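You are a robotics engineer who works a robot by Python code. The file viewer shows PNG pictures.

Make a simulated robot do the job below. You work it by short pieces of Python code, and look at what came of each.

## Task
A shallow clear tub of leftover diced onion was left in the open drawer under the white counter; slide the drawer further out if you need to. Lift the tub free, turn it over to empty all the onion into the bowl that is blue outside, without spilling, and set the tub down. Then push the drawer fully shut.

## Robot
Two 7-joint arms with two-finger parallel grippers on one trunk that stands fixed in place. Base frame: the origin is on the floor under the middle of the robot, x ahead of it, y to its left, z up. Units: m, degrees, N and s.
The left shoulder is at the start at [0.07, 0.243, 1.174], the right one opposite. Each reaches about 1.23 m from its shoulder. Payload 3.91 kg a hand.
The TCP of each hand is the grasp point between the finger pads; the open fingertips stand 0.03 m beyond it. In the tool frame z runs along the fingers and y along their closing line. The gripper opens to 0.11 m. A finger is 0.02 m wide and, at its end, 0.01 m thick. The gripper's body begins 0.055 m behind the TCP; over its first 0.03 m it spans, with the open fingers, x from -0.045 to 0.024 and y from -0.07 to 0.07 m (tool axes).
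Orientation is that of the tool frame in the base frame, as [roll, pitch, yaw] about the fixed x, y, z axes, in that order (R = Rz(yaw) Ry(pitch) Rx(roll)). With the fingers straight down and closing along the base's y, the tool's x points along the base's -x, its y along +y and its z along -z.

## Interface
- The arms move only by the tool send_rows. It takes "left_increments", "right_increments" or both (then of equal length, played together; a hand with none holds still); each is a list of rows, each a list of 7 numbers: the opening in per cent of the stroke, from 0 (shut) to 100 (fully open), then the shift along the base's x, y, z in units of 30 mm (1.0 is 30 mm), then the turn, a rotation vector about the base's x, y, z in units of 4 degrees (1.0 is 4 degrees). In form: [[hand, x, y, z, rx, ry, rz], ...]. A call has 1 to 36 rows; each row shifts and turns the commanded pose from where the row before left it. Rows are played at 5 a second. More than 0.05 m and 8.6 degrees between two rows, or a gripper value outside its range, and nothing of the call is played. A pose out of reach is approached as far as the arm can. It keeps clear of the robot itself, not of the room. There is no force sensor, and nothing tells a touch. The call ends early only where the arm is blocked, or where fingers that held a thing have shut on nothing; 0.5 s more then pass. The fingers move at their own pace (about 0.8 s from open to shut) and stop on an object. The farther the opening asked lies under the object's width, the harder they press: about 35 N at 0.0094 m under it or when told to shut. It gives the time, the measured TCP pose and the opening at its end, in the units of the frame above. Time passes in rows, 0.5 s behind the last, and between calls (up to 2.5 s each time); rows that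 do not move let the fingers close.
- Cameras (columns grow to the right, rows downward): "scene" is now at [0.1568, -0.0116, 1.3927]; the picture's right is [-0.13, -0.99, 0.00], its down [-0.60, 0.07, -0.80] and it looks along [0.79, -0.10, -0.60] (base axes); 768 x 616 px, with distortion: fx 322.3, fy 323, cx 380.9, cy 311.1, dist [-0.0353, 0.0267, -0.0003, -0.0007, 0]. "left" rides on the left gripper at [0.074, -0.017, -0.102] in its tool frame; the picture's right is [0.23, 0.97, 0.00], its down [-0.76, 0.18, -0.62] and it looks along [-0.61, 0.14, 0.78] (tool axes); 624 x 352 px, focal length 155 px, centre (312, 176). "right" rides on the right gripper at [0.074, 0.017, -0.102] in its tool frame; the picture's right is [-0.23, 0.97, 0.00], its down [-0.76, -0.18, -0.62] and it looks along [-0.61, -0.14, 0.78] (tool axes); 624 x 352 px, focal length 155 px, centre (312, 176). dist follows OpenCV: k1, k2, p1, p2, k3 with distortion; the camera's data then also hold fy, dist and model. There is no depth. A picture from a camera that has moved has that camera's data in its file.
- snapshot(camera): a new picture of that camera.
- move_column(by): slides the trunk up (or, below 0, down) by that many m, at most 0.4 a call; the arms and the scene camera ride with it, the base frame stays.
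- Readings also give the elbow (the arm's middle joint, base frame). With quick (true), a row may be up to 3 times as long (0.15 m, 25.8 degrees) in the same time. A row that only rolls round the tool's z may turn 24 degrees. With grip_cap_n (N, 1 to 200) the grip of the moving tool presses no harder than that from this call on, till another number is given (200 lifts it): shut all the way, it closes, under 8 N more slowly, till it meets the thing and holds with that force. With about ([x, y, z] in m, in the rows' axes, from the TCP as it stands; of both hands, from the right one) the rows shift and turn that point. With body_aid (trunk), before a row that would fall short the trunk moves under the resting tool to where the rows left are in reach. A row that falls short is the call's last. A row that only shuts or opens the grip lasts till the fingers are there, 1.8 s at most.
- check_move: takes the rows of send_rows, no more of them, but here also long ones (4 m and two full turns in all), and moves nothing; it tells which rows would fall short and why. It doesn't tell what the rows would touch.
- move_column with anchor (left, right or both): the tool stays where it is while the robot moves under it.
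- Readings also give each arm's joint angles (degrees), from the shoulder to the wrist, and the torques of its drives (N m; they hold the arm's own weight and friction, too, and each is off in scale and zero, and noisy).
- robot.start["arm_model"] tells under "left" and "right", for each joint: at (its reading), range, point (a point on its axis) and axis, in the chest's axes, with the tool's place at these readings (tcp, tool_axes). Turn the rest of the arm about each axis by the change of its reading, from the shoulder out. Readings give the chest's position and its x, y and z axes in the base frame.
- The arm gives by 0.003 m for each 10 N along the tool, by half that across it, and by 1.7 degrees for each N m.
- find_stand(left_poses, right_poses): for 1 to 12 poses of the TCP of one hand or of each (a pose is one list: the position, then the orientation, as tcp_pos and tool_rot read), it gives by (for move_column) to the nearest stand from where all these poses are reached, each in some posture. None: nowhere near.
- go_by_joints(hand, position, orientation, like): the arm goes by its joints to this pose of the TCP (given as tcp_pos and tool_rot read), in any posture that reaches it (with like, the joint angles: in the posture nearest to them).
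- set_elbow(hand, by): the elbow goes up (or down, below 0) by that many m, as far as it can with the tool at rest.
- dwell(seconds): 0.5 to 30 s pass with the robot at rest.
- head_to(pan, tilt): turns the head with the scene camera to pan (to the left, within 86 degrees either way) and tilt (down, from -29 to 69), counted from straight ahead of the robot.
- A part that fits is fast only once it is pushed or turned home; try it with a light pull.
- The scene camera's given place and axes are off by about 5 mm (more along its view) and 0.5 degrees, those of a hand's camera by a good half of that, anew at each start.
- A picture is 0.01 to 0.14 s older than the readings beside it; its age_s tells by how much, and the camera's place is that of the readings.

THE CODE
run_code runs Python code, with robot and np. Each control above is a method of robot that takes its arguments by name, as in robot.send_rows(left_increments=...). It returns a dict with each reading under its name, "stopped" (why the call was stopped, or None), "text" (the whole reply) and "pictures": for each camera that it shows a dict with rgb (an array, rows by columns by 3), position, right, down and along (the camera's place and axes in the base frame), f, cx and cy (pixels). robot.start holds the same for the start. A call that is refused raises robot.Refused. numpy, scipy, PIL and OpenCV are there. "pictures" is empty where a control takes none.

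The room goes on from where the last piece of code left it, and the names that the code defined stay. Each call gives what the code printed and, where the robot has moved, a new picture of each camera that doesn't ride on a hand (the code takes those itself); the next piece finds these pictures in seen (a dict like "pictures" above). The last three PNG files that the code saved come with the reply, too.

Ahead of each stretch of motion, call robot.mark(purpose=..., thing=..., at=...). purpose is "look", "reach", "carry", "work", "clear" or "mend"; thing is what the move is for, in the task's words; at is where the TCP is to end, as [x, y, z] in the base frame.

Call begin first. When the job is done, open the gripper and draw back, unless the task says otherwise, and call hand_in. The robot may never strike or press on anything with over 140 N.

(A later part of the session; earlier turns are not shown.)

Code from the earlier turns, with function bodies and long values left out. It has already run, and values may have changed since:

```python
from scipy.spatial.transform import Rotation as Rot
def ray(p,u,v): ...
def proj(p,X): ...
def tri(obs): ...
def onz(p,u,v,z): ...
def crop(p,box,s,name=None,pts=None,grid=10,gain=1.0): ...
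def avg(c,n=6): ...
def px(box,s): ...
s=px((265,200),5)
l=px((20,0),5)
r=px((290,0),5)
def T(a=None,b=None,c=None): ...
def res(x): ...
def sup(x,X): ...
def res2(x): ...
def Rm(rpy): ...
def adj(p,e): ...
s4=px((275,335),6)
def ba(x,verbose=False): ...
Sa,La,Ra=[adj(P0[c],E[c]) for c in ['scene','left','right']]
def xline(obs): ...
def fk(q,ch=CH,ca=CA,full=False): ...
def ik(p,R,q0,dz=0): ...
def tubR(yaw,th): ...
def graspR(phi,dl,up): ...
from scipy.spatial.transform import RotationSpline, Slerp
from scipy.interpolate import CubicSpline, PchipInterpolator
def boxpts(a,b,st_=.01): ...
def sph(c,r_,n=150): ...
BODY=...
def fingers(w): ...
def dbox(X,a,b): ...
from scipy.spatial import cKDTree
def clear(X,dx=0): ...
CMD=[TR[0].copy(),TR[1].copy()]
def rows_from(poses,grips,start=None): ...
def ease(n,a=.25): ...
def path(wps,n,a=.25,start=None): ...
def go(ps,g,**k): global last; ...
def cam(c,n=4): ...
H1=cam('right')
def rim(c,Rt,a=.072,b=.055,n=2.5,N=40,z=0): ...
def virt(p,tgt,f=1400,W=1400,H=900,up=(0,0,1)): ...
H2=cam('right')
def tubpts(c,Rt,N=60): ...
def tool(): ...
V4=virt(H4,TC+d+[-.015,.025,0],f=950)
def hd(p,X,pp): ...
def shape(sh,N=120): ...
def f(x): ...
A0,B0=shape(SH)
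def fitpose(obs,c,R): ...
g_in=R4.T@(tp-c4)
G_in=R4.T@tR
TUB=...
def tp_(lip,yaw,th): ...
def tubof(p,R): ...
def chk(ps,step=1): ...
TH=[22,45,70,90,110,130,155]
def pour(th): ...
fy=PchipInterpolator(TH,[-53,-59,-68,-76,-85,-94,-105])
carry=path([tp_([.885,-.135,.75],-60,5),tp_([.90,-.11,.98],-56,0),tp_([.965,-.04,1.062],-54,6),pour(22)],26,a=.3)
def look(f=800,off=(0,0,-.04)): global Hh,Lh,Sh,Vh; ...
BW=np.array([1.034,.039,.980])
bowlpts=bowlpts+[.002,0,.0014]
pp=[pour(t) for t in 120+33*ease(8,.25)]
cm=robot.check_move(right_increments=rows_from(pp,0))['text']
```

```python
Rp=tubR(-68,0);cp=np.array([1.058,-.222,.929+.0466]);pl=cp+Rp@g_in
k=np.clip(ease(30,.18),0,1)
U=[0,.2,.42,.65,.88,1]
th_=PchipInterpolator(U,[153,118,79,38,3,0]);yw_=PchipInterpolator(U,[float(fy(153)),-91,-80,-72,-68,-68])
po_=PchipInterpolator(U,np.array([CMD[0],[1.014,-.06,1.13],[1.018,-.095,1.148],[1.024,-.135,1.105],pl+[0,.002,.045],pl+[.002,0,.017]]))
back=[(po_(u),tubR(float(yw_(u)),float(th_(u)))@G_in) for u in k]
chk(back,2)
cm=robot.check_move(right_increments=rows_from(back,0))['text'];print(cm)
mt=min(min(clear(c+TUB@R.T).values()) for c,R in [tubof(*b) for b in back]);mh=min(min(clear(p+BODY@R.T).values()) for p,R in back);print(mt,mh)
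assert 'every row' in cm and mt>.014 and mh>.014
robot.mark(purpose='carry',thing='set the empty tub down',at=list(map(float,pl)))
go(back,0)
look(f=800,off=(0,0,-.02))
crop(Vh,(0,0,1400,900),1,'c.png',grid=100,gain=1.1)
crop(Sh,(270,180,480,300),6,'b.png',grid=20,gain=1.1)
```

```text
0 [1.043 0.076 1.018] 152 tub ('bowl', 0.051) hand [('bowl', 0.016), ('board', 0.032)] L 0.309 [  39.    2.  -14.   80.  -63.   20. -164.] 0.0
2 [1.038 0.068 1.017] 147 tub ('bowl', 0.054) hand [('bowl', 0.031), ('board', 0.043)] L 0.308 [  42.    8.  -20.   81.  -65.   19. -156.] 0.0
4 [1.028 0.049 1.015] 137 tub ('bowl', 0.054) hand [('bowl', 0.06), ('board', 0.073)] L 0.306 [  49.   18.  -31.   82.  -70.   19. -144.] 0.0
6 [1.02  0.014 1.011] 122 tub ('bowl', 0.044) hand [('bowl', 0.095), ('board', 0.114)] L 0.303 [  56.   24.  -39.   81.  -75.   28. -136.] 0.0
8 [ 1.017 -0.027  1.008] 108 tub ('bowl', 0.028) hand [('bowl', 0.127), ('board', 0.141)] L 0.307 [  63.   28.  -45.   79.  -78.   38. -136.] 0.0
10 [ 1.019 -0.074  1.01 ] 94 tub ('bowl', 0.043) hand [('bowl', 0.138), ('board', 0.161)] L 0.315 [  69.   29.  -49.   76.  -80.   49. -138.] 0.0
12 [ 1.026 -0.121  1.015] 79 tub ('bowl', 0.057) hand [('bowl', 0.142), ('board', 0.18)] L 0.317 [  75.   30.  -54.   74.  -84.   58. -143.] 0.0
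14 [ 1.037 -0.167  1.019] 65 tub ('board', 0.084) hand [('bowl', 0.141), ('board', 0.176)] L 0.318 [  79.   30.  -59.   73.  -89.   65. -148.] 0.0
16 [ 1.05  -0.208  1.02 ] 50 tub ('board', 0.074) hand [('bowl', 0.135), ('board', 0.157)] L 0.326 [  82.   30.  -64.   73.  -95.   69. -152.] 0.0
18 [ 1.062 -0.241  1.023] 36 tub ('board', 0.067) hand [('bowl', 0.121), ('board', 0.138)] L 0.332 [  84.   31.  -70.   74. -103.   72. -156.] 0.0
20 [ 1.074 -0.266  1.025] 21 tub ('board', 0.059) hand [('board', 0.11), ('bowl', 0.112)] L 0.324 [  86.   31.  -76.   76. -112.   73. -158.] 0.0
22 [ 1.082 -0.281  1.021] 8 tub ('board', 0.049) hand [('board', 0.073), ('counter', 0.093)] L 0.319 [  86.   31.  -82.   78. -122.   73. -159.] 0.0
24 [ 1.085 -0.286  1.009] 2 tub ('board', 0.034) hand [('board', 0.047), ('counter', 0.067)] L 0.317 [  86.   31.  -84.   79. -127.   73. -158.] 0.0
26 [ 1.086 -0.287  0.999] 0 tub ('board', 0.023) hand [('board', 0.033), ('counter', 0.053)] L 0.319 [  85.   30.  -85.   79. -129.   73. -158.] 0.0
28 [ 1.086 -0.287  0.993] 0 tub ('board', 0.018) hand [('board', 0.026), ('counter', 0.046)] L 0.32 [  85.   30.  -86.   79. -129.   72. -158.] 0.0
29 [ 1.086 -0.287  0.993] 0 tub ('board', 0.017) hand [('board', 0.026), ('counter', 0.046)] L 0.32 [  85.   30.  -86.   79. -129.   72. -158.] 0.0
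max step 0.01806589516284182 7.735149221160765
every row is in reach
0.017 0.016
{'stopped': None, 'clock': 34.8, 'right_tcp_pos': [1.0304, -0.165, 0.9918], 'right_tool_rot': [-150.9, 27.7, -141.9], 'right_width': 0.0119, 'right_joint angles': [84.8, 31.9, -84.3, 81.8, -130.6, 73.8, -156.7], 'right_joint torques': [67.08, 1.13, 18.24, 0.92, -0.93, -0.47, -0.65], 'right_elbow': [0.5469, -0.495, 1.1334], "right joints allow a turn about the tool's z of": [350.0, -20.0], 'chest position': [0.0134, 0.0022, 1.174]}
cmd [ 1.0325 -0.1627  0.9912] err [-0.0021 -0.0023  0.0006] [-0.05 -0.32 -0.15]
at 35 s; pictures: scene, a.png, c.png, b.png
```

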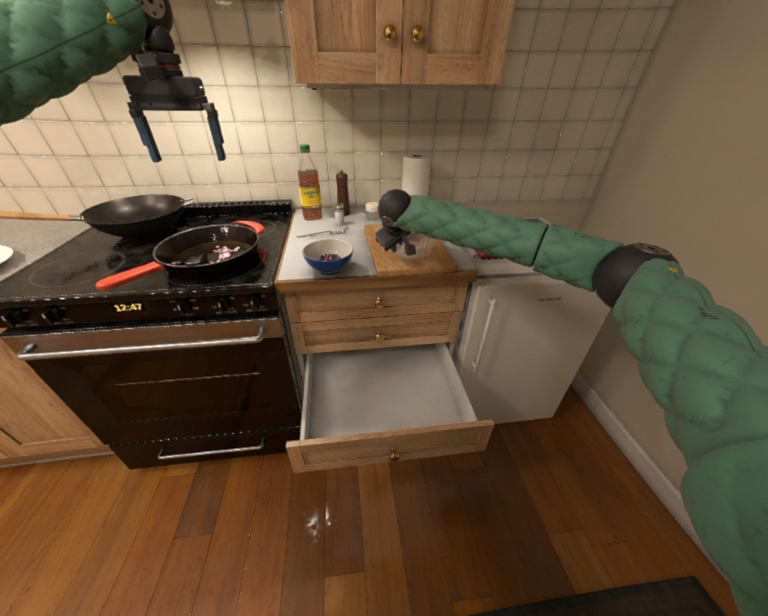

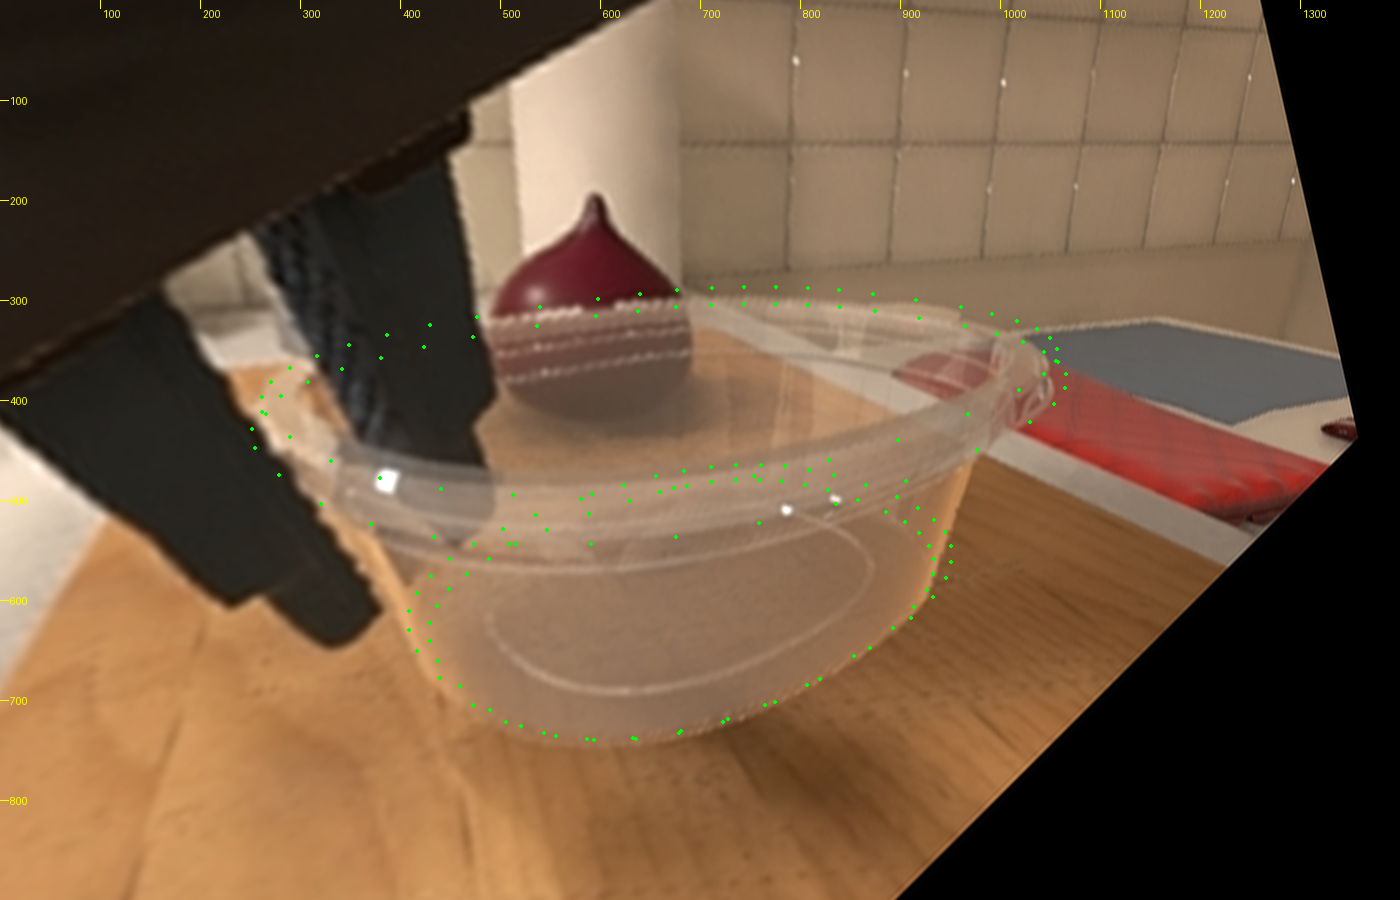

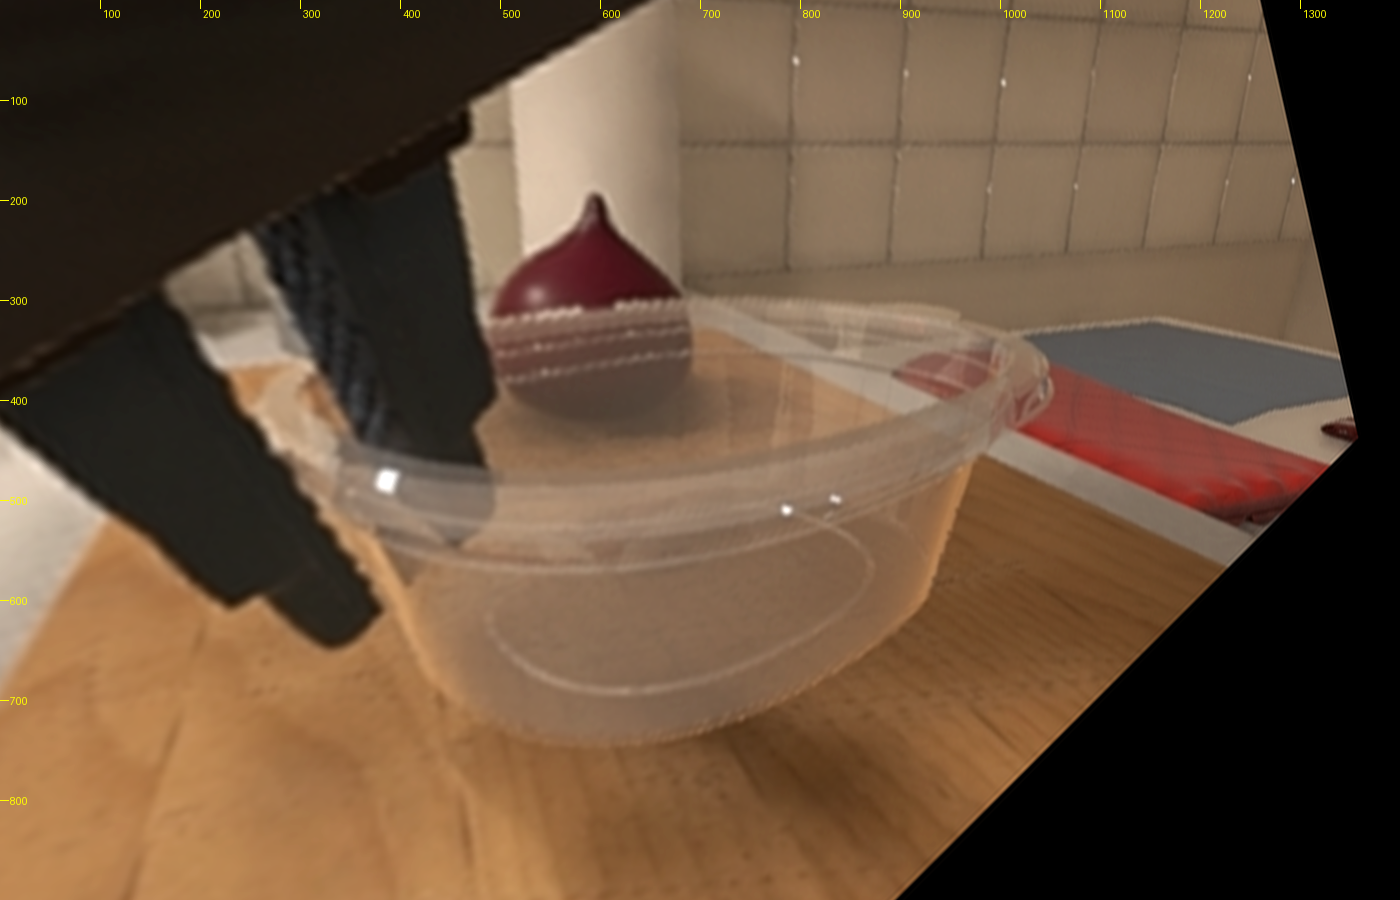

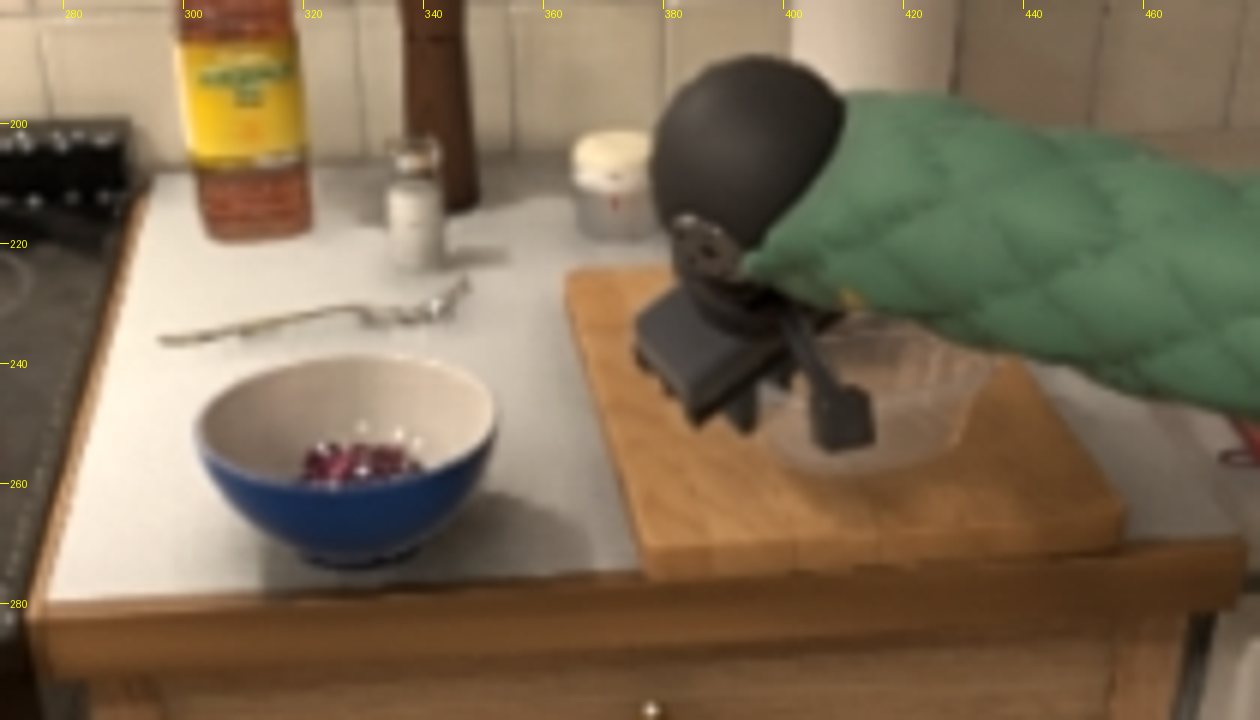

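```python
a_=tri([(Vh,595,195),(Sa,*s(727,82)),(La,*l(501,837))]);b_=tri([(Vh,720,328),(Sa,*s(808,113)),(La,*l(550,898))]);print(a_,b_)
e1=xline([(Vh,(990,458)),(Vh,(1225,568)),(Sa,s(957,322)),(La,l(192,365)),(Ra,r(298,706))]);print(e1)
zb=np.clip(np.mean([b_[0][2],e1[0][1],.929]),.926,.933);print(zb)
dz=tool()[0][2]-(pl[2]-.929+zb)
print(dz)
robot.mark(purpose='carry',thing='set the empty tub down',at=list(map(float,CMD[0]-[0,0,dz])))
go(path([(CMD[0]-[0,0,dz],CMD[1])],4,a=.4),0)
look(f=800,off=(0,0,-.02))
crop(Vh,(0,0,1400,900),1,'c.png',grid=100,gain=1.1)
crop(Sh,(270,180,480,300),6,'b.png',grid=20,gain=1.1)
```

```text
(array([ 1.1913, -0.2406,  1.0114]), [0.0018, 0.0022, 0.0009]) (array([ 1.3317, -0.3407,  0.9314]), [0.004, 0.0025, 0.002])
(array([-0.3482,  0.9322]), array([-0.001 , -0.0022,  0.0002,  0.0034, -0.0007]))
0.9308666666666667
0.015739142008582396
{'stopped': None, 'clock': 35.7, 'right_tcp_pos': [1.0294, -0.1632, 0.9826], 'right_tool_rot': [-150.2, 27.9, -141.5], 'right_width': 0.012, 'right_joint angles': [84.2, 31.8, -84.8, 81.6, -131.7, 73.2, -156.2], 'right_joint torques': [50.98, 0.97, 9.24, -0.3, 1.04, 0.11, -0.39], 'right_elbow': [0.5459, -0.4973, 1.1277], "right joints allow a turn about the tool's z of": [350.0, -20.0], 'chest position': [0.0122, 0.0022, 1.1732]}
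cmd [ 1.0325 -0.1627  0.9755] err [-0.0031 -0.0005  0.0071] [-0.41 -0.86 -0.08]
at 36 s; pictures: scene, a.png, c.png, b.png
```

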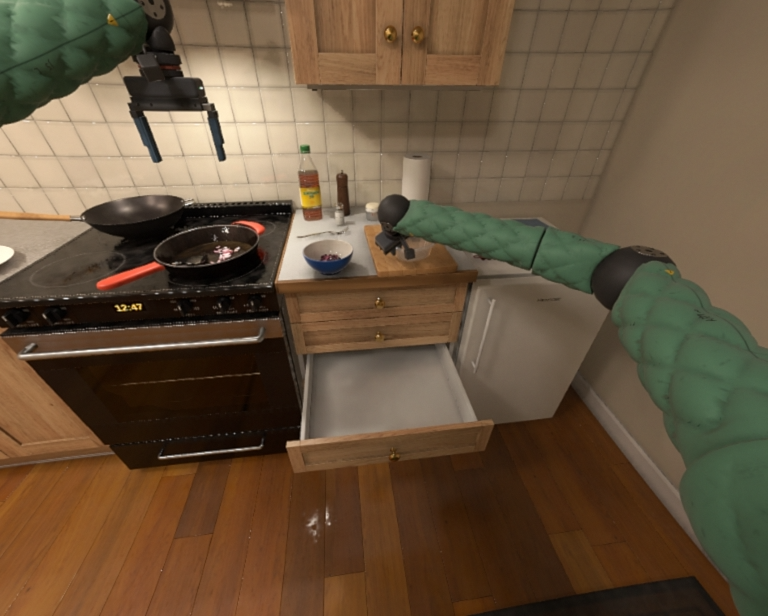

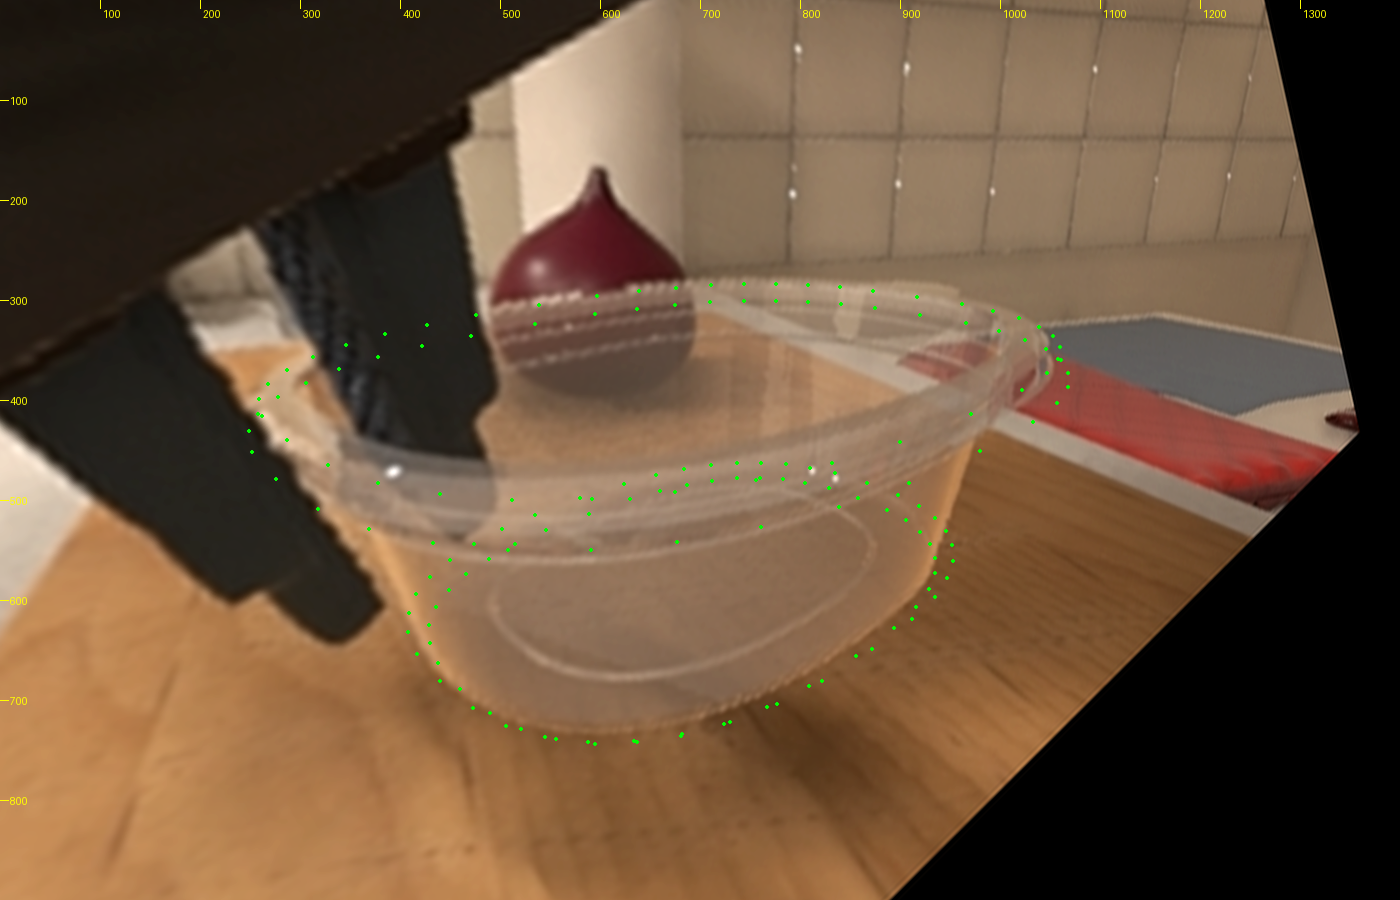

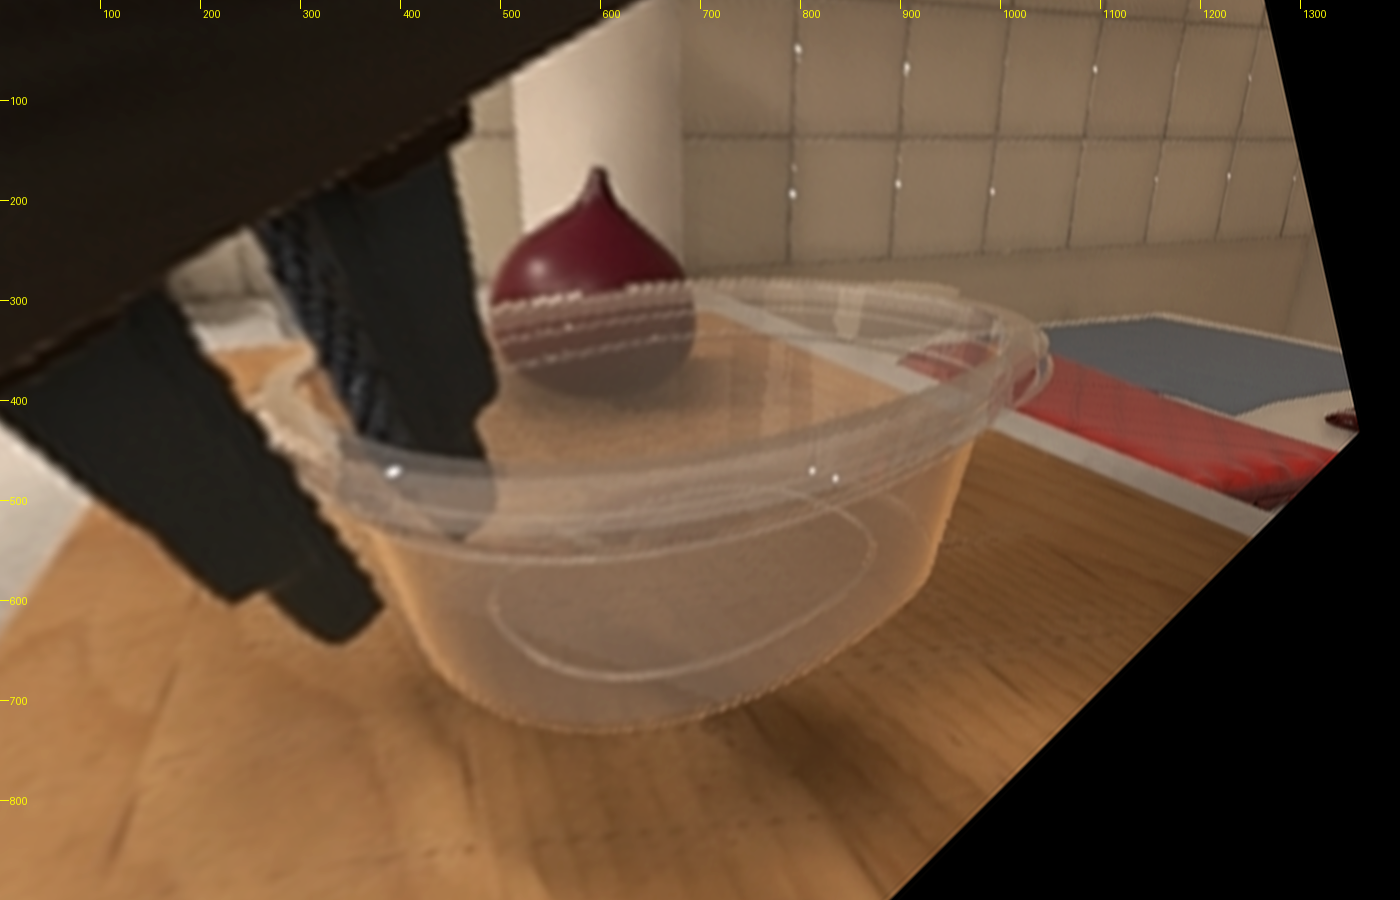

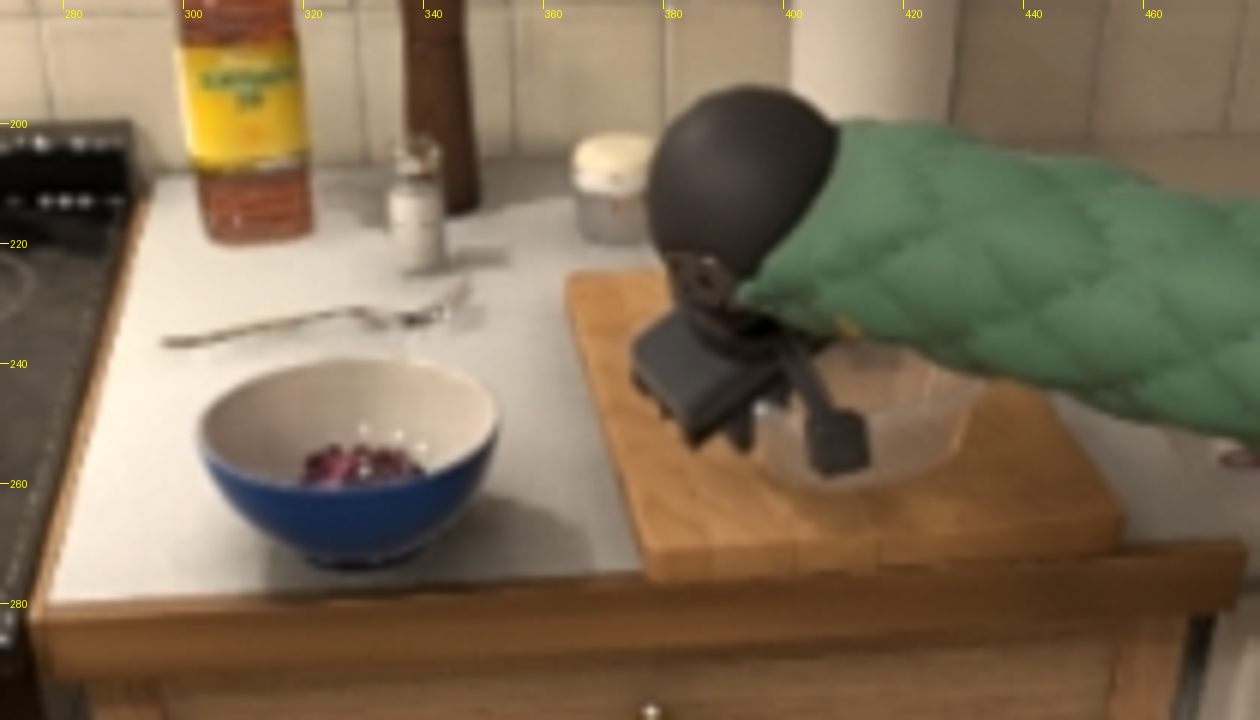

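```python
def pushR(pitch,yaw):
    p=np.radians(pitch);z=np.array([np.cos(p),0,-np.sin(p)]);y=np.array([0,1.,0])
    return Rot.from_euler('z',yaw,degrees=True).as_matrix()@np.stack([np.cross(y,z),y,z],1)
TIP=np.array([-.009,-.004,.031])
def pushpose(x,pitch,yaw,y=-.235,z=.553):
    R=pushR(pitch,yaw);return np.array([x,y,z])-R@TIP,R
def chk2(ps,step=1,dxf=lambda p,R:0,q=None,w=.03):
    q=last['right_joint angles'] if q is None else q
    for i,(p,R) in enumerate(ps):
        q,e=ik(p,R,q)
        if i%step and i!=len(ps)-1:continue
        print(i,p.round(3),list(clear(p+BODY@R.T,dxf(p,R)).items())[:2],list(clear(p+fingers(w)@R.T,dxf(p,R)).items())[0],q.round(),round(e,1),fk(q,full=True)[2][3].round(2))
    return q
rel=(CMD[0]+[0,0,.005],CMD[1])
for p_a,p_b,yw in [(72,50,8),(75,52,5)]:
    out=rel[0]-.06*CMD[1][:,2]
    ps=path([(out,CMD[1]),(np.array([.85,-.18,1.02]),Slerp([0,1],Rot.from_matrix([CMD[1],pushR(p_a,yw)]))(.35).as_matrix()),pushpose(.635,p_a,yw,z=.68),pushpose(.625,p_a,yw)],26,start=rel)
    q=chk2(ps,3)
    pu=[pushpose(.625+u*.393,p_a+(p_b-p_a)*u,yw) for u in np.linspace(.1,1,10)]
    chk2(pu,2,lambda p,R:max(0,(p+R@TIP)[0]-.657),q,0)
    print(robot.check_move(right_increments=rows_from(ps+pu,30))['text'])
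```

```text
0 [ 1.031 -0.162  0.983] [('bowl', 0.055), ('board', 0.056)] ('board', 0.014) [  84.   30.  -85.   79. -130.   73. -158.] 0.0 [ 0.55 -0.48  1.12]
3 [ 1.005 -0.155  1.024] [('bowl', 0.089), ('board', 0.103)] ('board', 0.054) [  86.   32.  -84.   84. -129.   76. -156.] 0.0 [ 0.55 -0.5   1.14]
6 [ 0.916 -0.166  1.025] [('bowl', 0.136), ('board', 0.155)] ('board', 0.074) [  85.   38.  -83.   97. -127.   82. -148.] 0.0 [ 0.52 -0.55  1.14]
9 [ 0.817 -0.187  1.011] [('board', 0.204), ('bowl', 0.209)] ('board', 0.137) [  83.   45.  -80.  110. -121.   87. -137.] 0.0 [ 0.47 -0.6   1.13]
12 [ 0.731 -0.207  0.942] [('board', 0.222), ('counter', 0.234)] ('board', 0.209) [  77.   52.  -81.  120. -120.   85. -128.] 0.0 [ 0.42 -0.65  1.1 ]
15 [ 0.66  -0.225  0.835] [('board', 0.273), ('counter', 0.277)] ('dfront', 0.224) [  68.   57.  -84.  125. -125.   78. -120.] 0.0 [ 0.37 -0.67  1.05]
18 [ 0.619 -0.233  0.721] [('dfront', 0.2), ('floor', 0.304)] ('dfront', 0.116) [  59.   58.  -88.  123. -134.   71. -116.] 0.0 [ 0.35 -0.68  1.01]
21 [ 0.608 -0.234  0.628] [('dfront', 0.116), ('floor', 0.219)] ('dfront', 0.035) [  53.   55.  -91.  118. -141.   65. -114.] 0.0 [ 0.34 -0.67  0.97]
24 [ 0.606 -0.234  0.583] [('dfront', 0.073), ('floor', 0.176)] ('dfront', 0.027) [  51.   54.  -92.  114. -144.   62. -114.] 0.0 [ 0.34 -0.66  0.95]
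25 [ 0.606 -0.234  0.58 ] [('dfront', 0.07), ('floor', 0.173)] ('dfront', 0.027) [  51.   54.  -92.  114. -144.   62. -114.] 0.0 [ 0.34 -0.66  0.95]
0 [ 0.645 -0.234  0.579] [('dfront', 0.06), ('floor', 0.162)] ('dfront', -0.003) [  52.   52.  -91.  110. -144.   60. -115.] 0.0 [ 0.35 -0.65  0.95]
2 [ 0.721 -0.234  0.577] [('dfront', 0.06), ('floor', 0.16)] ('dfront', -0.003) [  54.   49.  -90.  102. -144.   56. -118.] 0.0 [ 0.38 -0.62  0.94]
4 [ 0.798 -0.234  0.576] [('dfront', 0.06), ('floor', 0.157)] ('dfront', -0.003) [  55.   45.  -89.   93. -144.   51. -121.] 0.0 [ 0.41 -0.6   0.94]
6 [ 0.875 -0.234  0.574] [('dfront', 0.06), ('k2', 0.117)] ('dfront', -0.003) [  57.   40.  -88.   83. -144.   45. -124.] 0.0 [ 0.44 -0.56  0.93]
8 [ 0.952 -0.235  0.572] [('fronts', 0.053), ('k2', 0.057)] ('dfront', -0.003) [  58.   34.  -87.   71. -143.   38. -128.] 0.0 [ 0.47 -0.52  0.93]
9 [ 0.991 -0.235  0.571] [('fronts', 0.017), ('k2', 0.04)] ('dfront', -0.003) [  59.   31.  -87.   64. -141.   34. -130.] 0.0 [ 0.48 -0.49  0.93]
every row is in reach
0 [ 1.031 -0.162  0.983] [('bowl', 0.055), ('board', 0.056)] ('board', 0.014) [  84.   30.  -85.   79. -130.   73. -158.] 0.0 [ 0.55 -0.48  1.12]
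3 [ 1.005 -0.155  1.024] [('bowl', 0.089), ('board', 0.103)] ('board', 0.054) [  86.   32.  -84.   84. -129.   76. -156.] 0.0 [ 0.55 -0.5   1.14]
6 [ 0.917 -0.166  1.025] [('bowl', 0.135), ('board', 0.154)] ('board', 0.074) [  85.   38.  -83.   97. -126.   83. -148.] 0.0 [ 0.52 -0.55  1.14]
9 [ 0.818 -0.187  1.011] [('board', 0.203), ('bowl', 0.205)] ('board', 0.137) [  83.   45.  -80.  109. -120.   88. -137.] 0.0 [ 0.48 -0.6   1.13]
12 [ 0.733 -0.206  0.943] [('board', 0.22), ('counter', 0.233)] ('board', 0.209) [  77.   51.  -81.  119. -119.   87. -126.] 0.0 [ 0.43 -0.64  1.1 ]
15 [ 0.661 -0.224  0.836] [('board', 0.271), ('counter', 0.275)] ('dfront', 0.225) [  68.   56.  -83.  124. -123.   81. -118.] 0.0 [ 0.38 -0.67  1.05]
18 [ 0.62  -0.232  0.722] [('dfront', 0.203), ('floor', 0.307)] ('dfront', 0.118) [  60.   57.  -87.  122. -130.   73. -114.] 0.0 [ 0.35 -0.67  1.01]
21 [ 0.61  -0.232  0.629] [('dfront', 0.116), ('floor', 0.22)] ('dfront', 0.036) [  54.   55.  -90.  117. -137.   67. -113.] 0.0 [ 0.35 -0.66  0.97]
24 [ 0.608 -0.232  0.584] [('dfront', 0.072), ('floor', 0.176)] ('dfront', 0.028) [  52.   53.  -92.  113. -140.   64. -113.] 0.0 [ 0.35 -0.65  0.95]
25 [ 0.608 -0.232  0.581] [('dfront', 0.07), ('floor', 0.173)] ('dfront', 0.028) [  51.   53.  -92.  113. -140.   64. -113.] 0.0 [ 0.35 -0.65  0.95]
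0 [ 0.646 -0.233  0.58 ] [('dfront', 0.061), ('floor', 0.164)] ('dfront', -0.003) [  52.   51.  -91.  109. -140.   62. -114.] 0.0 [ 0.36 -0.64  0.95]
2 [ 0.723 -0.233  0.578] [('dfront', 0.061), ('floor', 0.163)] ('dfront', -0.003) [  54.   48.  -90.  101. -141.   58. -117.] 0.0 [ 0.39 -0.62  0.94]
4 [ 0.799 -0.233  0.577] [('dfront', 0.061), ('floor', 0.161)] ('dfront', -0.003) [  56.   44.  -89.   93. -141.   54. -120.] 0.0 [ 0.41 -0.59  0.94]
6 [ 0.876 -0.233  0.575] [('dfront', 0.062), ('k2', 0.109)] ('dfront', -0.003) [  57.   39.  -88.   82. -142.   48. -123.] 0.0 [ 0.44 -0.56  0.93]
8 [ 0.953 -0.233  0.573] [('k2', 0.051), ('fronts', 0.053)] ('dfront', -0.003) [  58.   34.  -87.   71. -141.   42. -126.] 0.0 [ 0.47 -0.51  0.93]
9 [ 0.992 -0.233  0.572] [('fronts', 0.018), ('k2', 0.036)] ('dfront', -0.002) [  59.   30.  -87.   64. -141.   38. -129.] 0.0 [ 0.49 -0.48  0.93]
every row is in reach
at 36 s; pictures: scene
```

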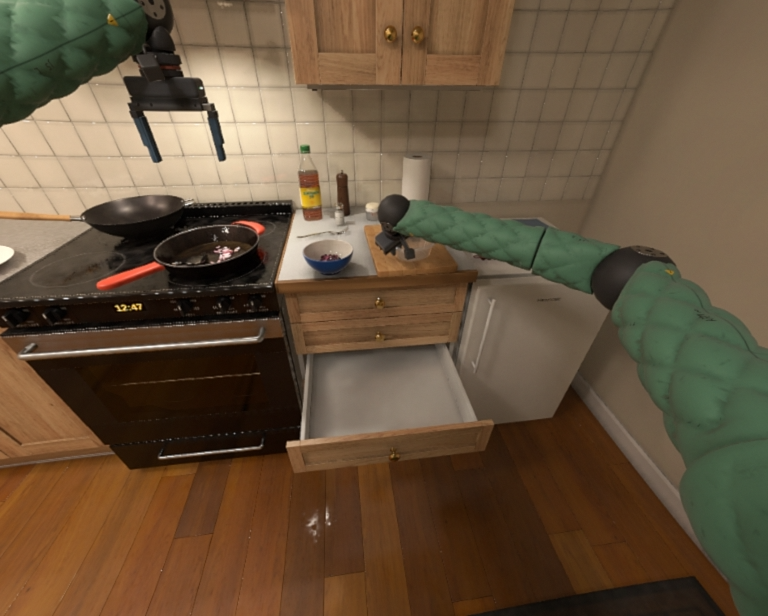

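```python
Rr_=CMD[1].copy();rel=(CMD[0]+[.001,0,.006],Rr_)
out=rel[0]-.065*Rr_[:,2]
ps=[rel,rel,rel]+path([(out,Rr_)],5,a=.4,start=rel)
robot.mark(purpose='clear',thing='empty tub',at=list(map(float,out)))
go(ps,[12,24,33]+[33]*5)
Hh=cam('right');Sh=cam('scene');Lh=cam('left')
crop(virt(Hh,cp,f=700),(0,0,1400,900),1,'c.png',grid=100,gain=1.1)
crop(Lh,(20,0,320,200),4,'b.png',grid=20)
```

```text
{'stopped': None, 'clock': 38.3, 'right_tcp_pos': [0.9914, -0.1557, 1.0317], 'right_tool_rot': [-151.0, 27.5, -141.9], 'right_width': 0.0361, 'right_joint angles': [87.0, 34.0, -83.9, 88.4, -129.2, 78.4, -154.3], 'right_joint torques': [65.16, 1.61, 18.13, 1.73, -0.88, -0.73, -0.66], 'right_elbow': [0.5373, -0.5142, 1.152], "right joints allow a turn about the tool's z of": [350.0, -20.0], 'chest position': [0.0129, 0.0034, 1.1724]}
cmd [ 0.9935 -0.1543  1.032 ] err [-0.0021 -0.0014 -0.0003] [-0.11 -0.1  -0.1 ]
at 38 s; pictures: scene, c.png, b.png
```

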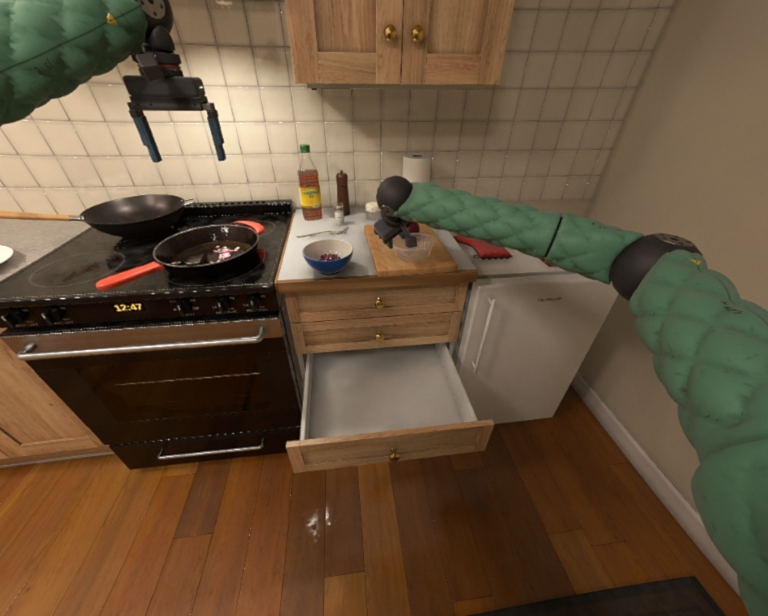

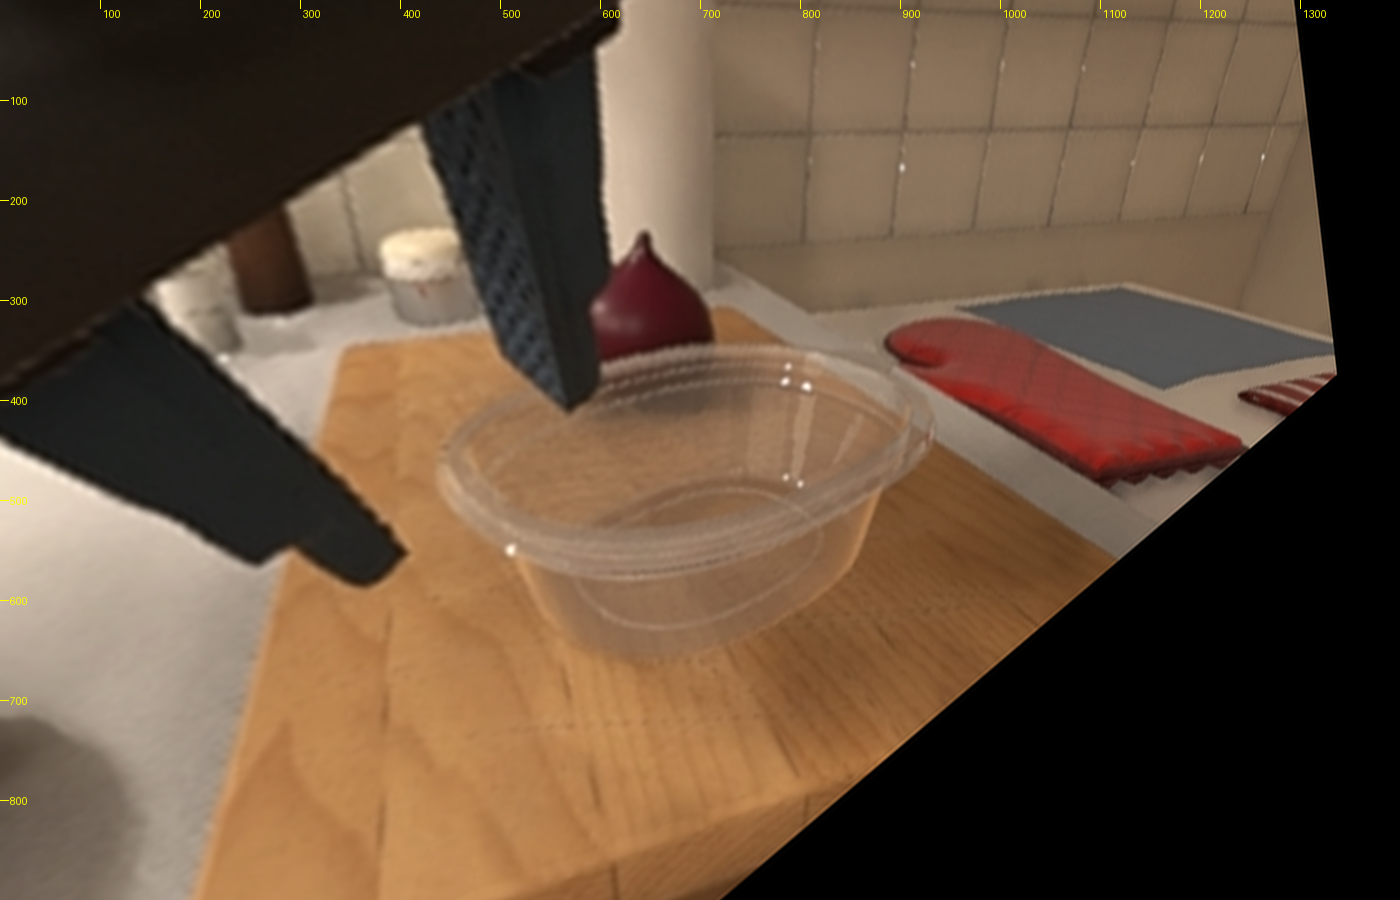

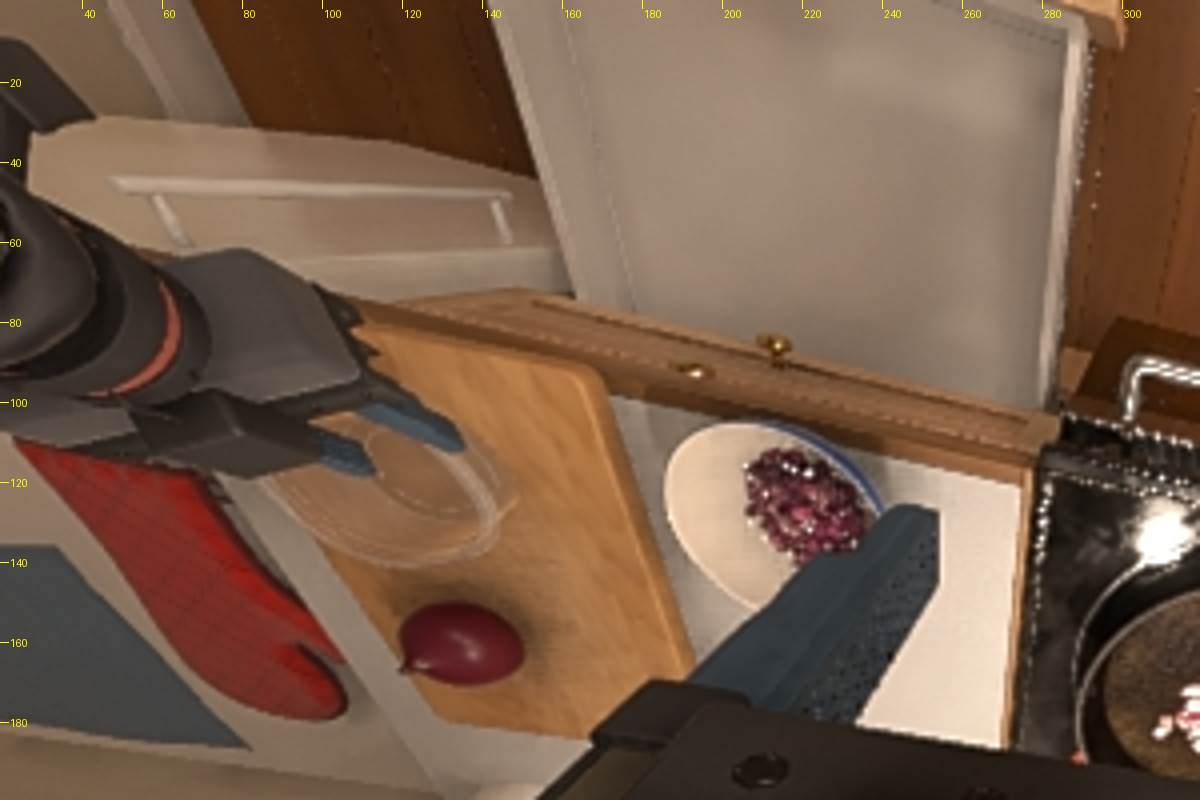

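```python
p_a,p_b,yw=68,47,5
ps=path([(np.array([.86,-.18,1.0]),Slerp([0,1],Rot.from_matrix([CMD[1],pushR(p_a,yw)]))(.3).as_matrix()),pushpose(.645,p_a,yw,z=.68),pushpose(.625,p_a,yw)],20,a=.22)
chk2(ps,3)
r_=np.array(rows_from(ps,0));ms=(np.linalg.norm(r_[:,1:4],axis=1)*.03).max();print(ms)
cm=robot.check_move(right_increments=rows_from(ps,0))['text'];print(cm)
assert 'every row' in cm and ms<.049
robot.mark(purpose='reach',thing='open drawer',at=list(map(float,ps[-1][0])))
go(ps,[33]*4+[25,16,8]+[0]*13)
H6=cam('right');S6=cam('scene')
edge=np.array([[x_,y_,z_] for x_,z_ in [(.657,.576),(.657,.437),(1.019,.579)] for y_ in np.linspace(-.412,.187,61)])
V6=virt(H6,[.67,-.22,.55],f=500)
crop(V6,(0,0,1400,900),1,'c.png',grid=100,gain=1.2,pts=edge)
```

```text
0 [ 0.989 -0.155  1.032] [('bowl', 0.101), ('board', 0.118)] ('board', 0.062) [  86.   33.  -84.   86. -129.   78. -155.] 0.0 [ 0.54 -0.51  1.15]
3 [ 0.917 -0.169  1.019] [('bowl', 0.134), ('board', 0.149)] ('board', 0.069) [  85.   39.  -83.   97. -127.   82. -147.] 0.0 [ 0.51 -0.55  1.14]
6 [ 0.814 -0.19   0.974] [('board', 0.181), ('counter', 0.199)] ('board', 0.126) [  80.   46.  -82.  111. -125.   84. -135.] 0.0 [ 0.47 -0.61  1.11]
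9 [ 0.722 -0.213  0.886] [('board', 0.221), ('counter', 0.229)] ('board', 0.222) [  73.   53.  -83.  121. -127.   81. -123.] 0.0 [ 0.41 -0.65  1.07]
12 [ 0.65  -0.229  0.774] [('dfront', 0.242), ('counter', 0.295)] ('dfront', 0.164) [  63.   57.  -86.  124. -134.   74. -114.] 0.0 [ 0.36 -0.68  1.03]
15 [ 0.614 -0.233  0.657] [('dfront', 0.143), ('floor', 0.244)] ('dfront', 0.058) [  54.   56.  -90.  120. -144.   67. -109.] 0.0 [ 0.34 -0.67  0.98]
18 [ 0.605 -0.233  0.583] [('dfront', 0.078), ('floor', 0.179)] ('dfront', 0.028) [  50.   54.  -92.  115. -150.   62. -108.] 0.0 [ 0.34 -0.66  0.95]
19 [ 0.605 -0.233  0.578] [('dfront', 0.073), ('floor', 0.175)] ('dfront', 0.028) [  50.   54.  -92.  115. -150.   62. -108.] 0.0 [ 0.34 -0.66  0.95]
0.04568761888785542
every row is in reach
{'stopped': None, 'clock': 42.7, 'right_tcp_pos': [0.6032, -0.234, 0.5802], 'right_tool_rot': [-179.7, 22.0, -174.9], 'right_width': 0.0, 'right_joint angles': [48.7, 54.5, -90.9, 116.0, -151.1, 62.7, -107.6], 'right_joint torques': [35.72, 12.84, 11.98, 7.21, -0.63, -0.42, -0.46], 'right_elbow': [0.3296, -0.6641, 0.9455], "right joints allow a turn about the tool's z of": [320.0, -100.0], 'chest position': [0.0107, -0.0008, 1.1729]}
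cmd [ 0.6048 -0.2328  0.5784] err [-0.0016 -0.0012  0.0018] [-0.28 -0.02 -0.01]
at 43 s; pictures: scene, c.png
```

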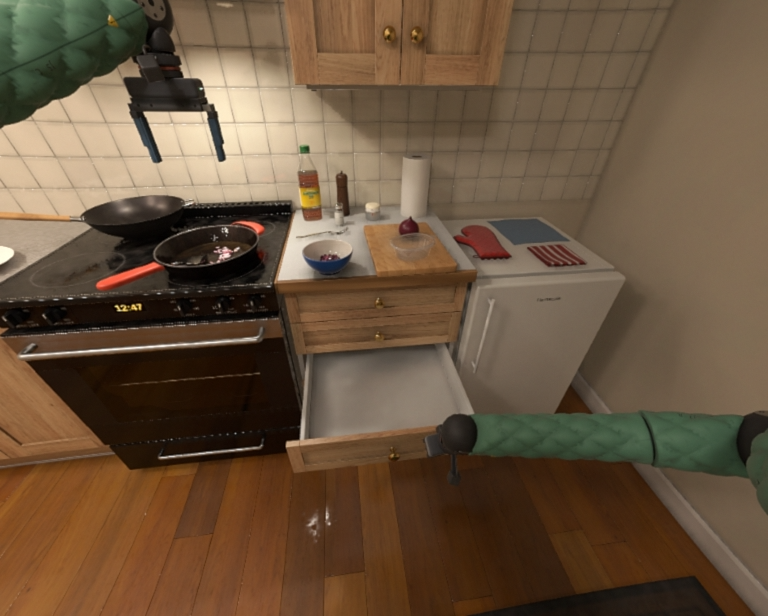

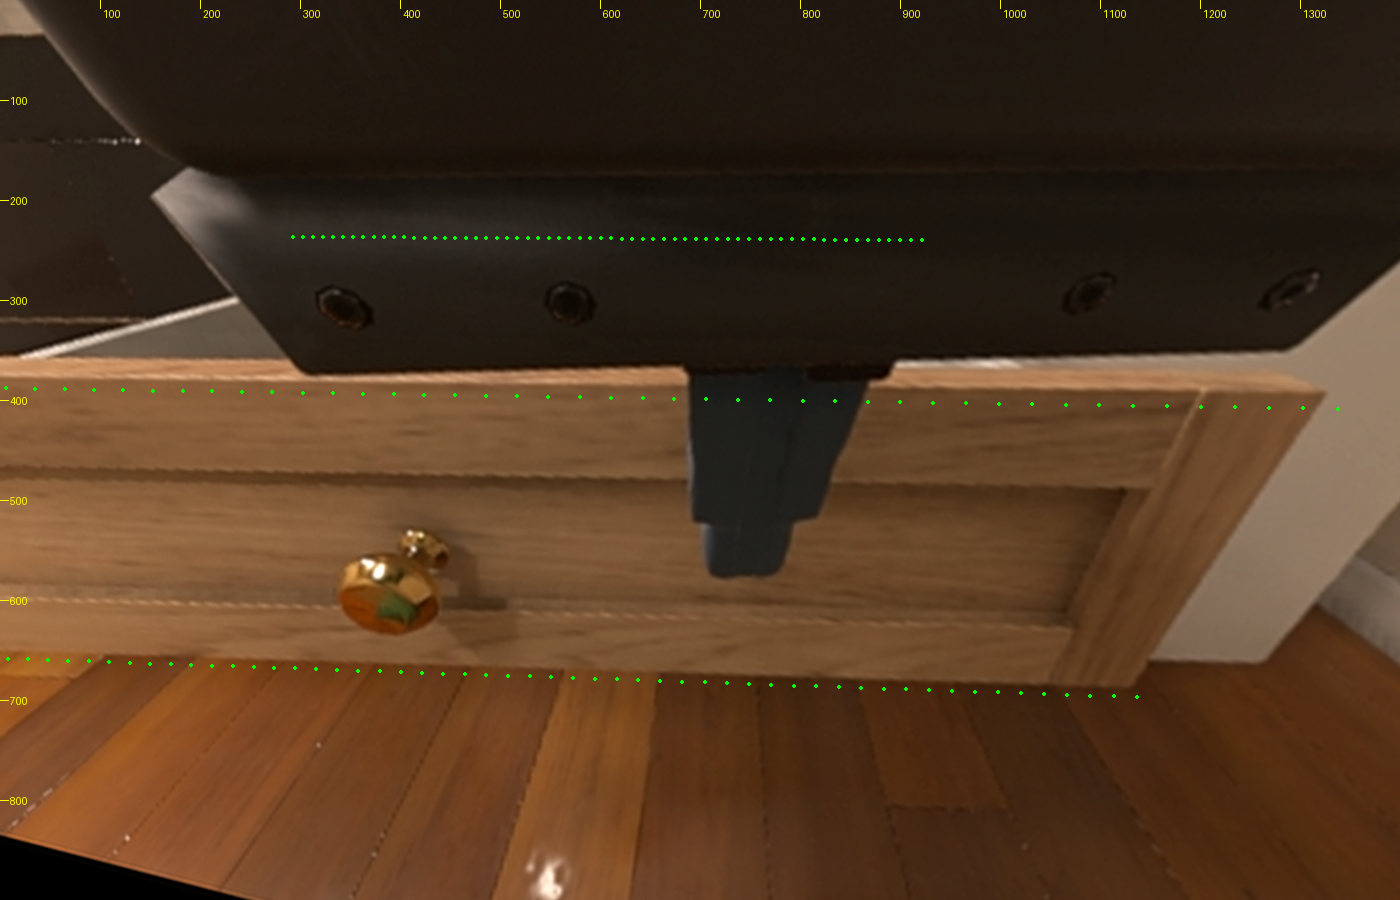

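```python
def yline(obs):
    A=[];b=[]
    for p,(u,v) in obs:
        o,d=ray(p,u,v);n=np.array([d[2],-d[0]]);n/=np.linalg.norm(n);A.append(n);b.append(n@o[[0,2]])
    y=np.linalg.lstsq(np.array(A),np.array(b),rcond=None)[0];return y.round(4),(np.array(A)@y-b).round(4)
print('d2 bottom edge',yline([(V4,(900,203)),(H1,(100,141.5)),(H1,(325,185)),(La,l(1325,520)),(Ra,r(176,603)),(Sa,s(955,707))]))
print('hand only',yline([(V4,(900,203)),(H1,(100,141.5)),(H1,(325,185)),(H2,(100,222.5))]))
print('d3 top',tri([(V6,1327,392),(Ra,*r(84,114)),(Sa,*s4(1313,531))]))
for v in (385,480):
    o,d=ray(V6,680,v);print(o+d*(.659-o[0])/d[0])
print(tool()[0]+tool()[1]@TIP)
```

```text
d2 bottom edge (array([1.0173, 0.5839]), array([ 0.0011,  0.0013, -0.0012,  0.0003,  0.0014, -0.0025]))
hand only (array([1.0152, 0.5846]), array([ 0.0006,  0.0011, -0.0014, -0.0002]))
d3 top (array([ 0.6591, -0.4121,  0.5791]), [0.0023, 0.0012, 0.0014])
[ 0.659      -0.21415038  0.57961504]
[ 0.659      -0.21344346  0.54410158]
[ 0.62344048 -0.23637239  0.55484857]
at 43 s; pictures: none, as the robot has not moved
```

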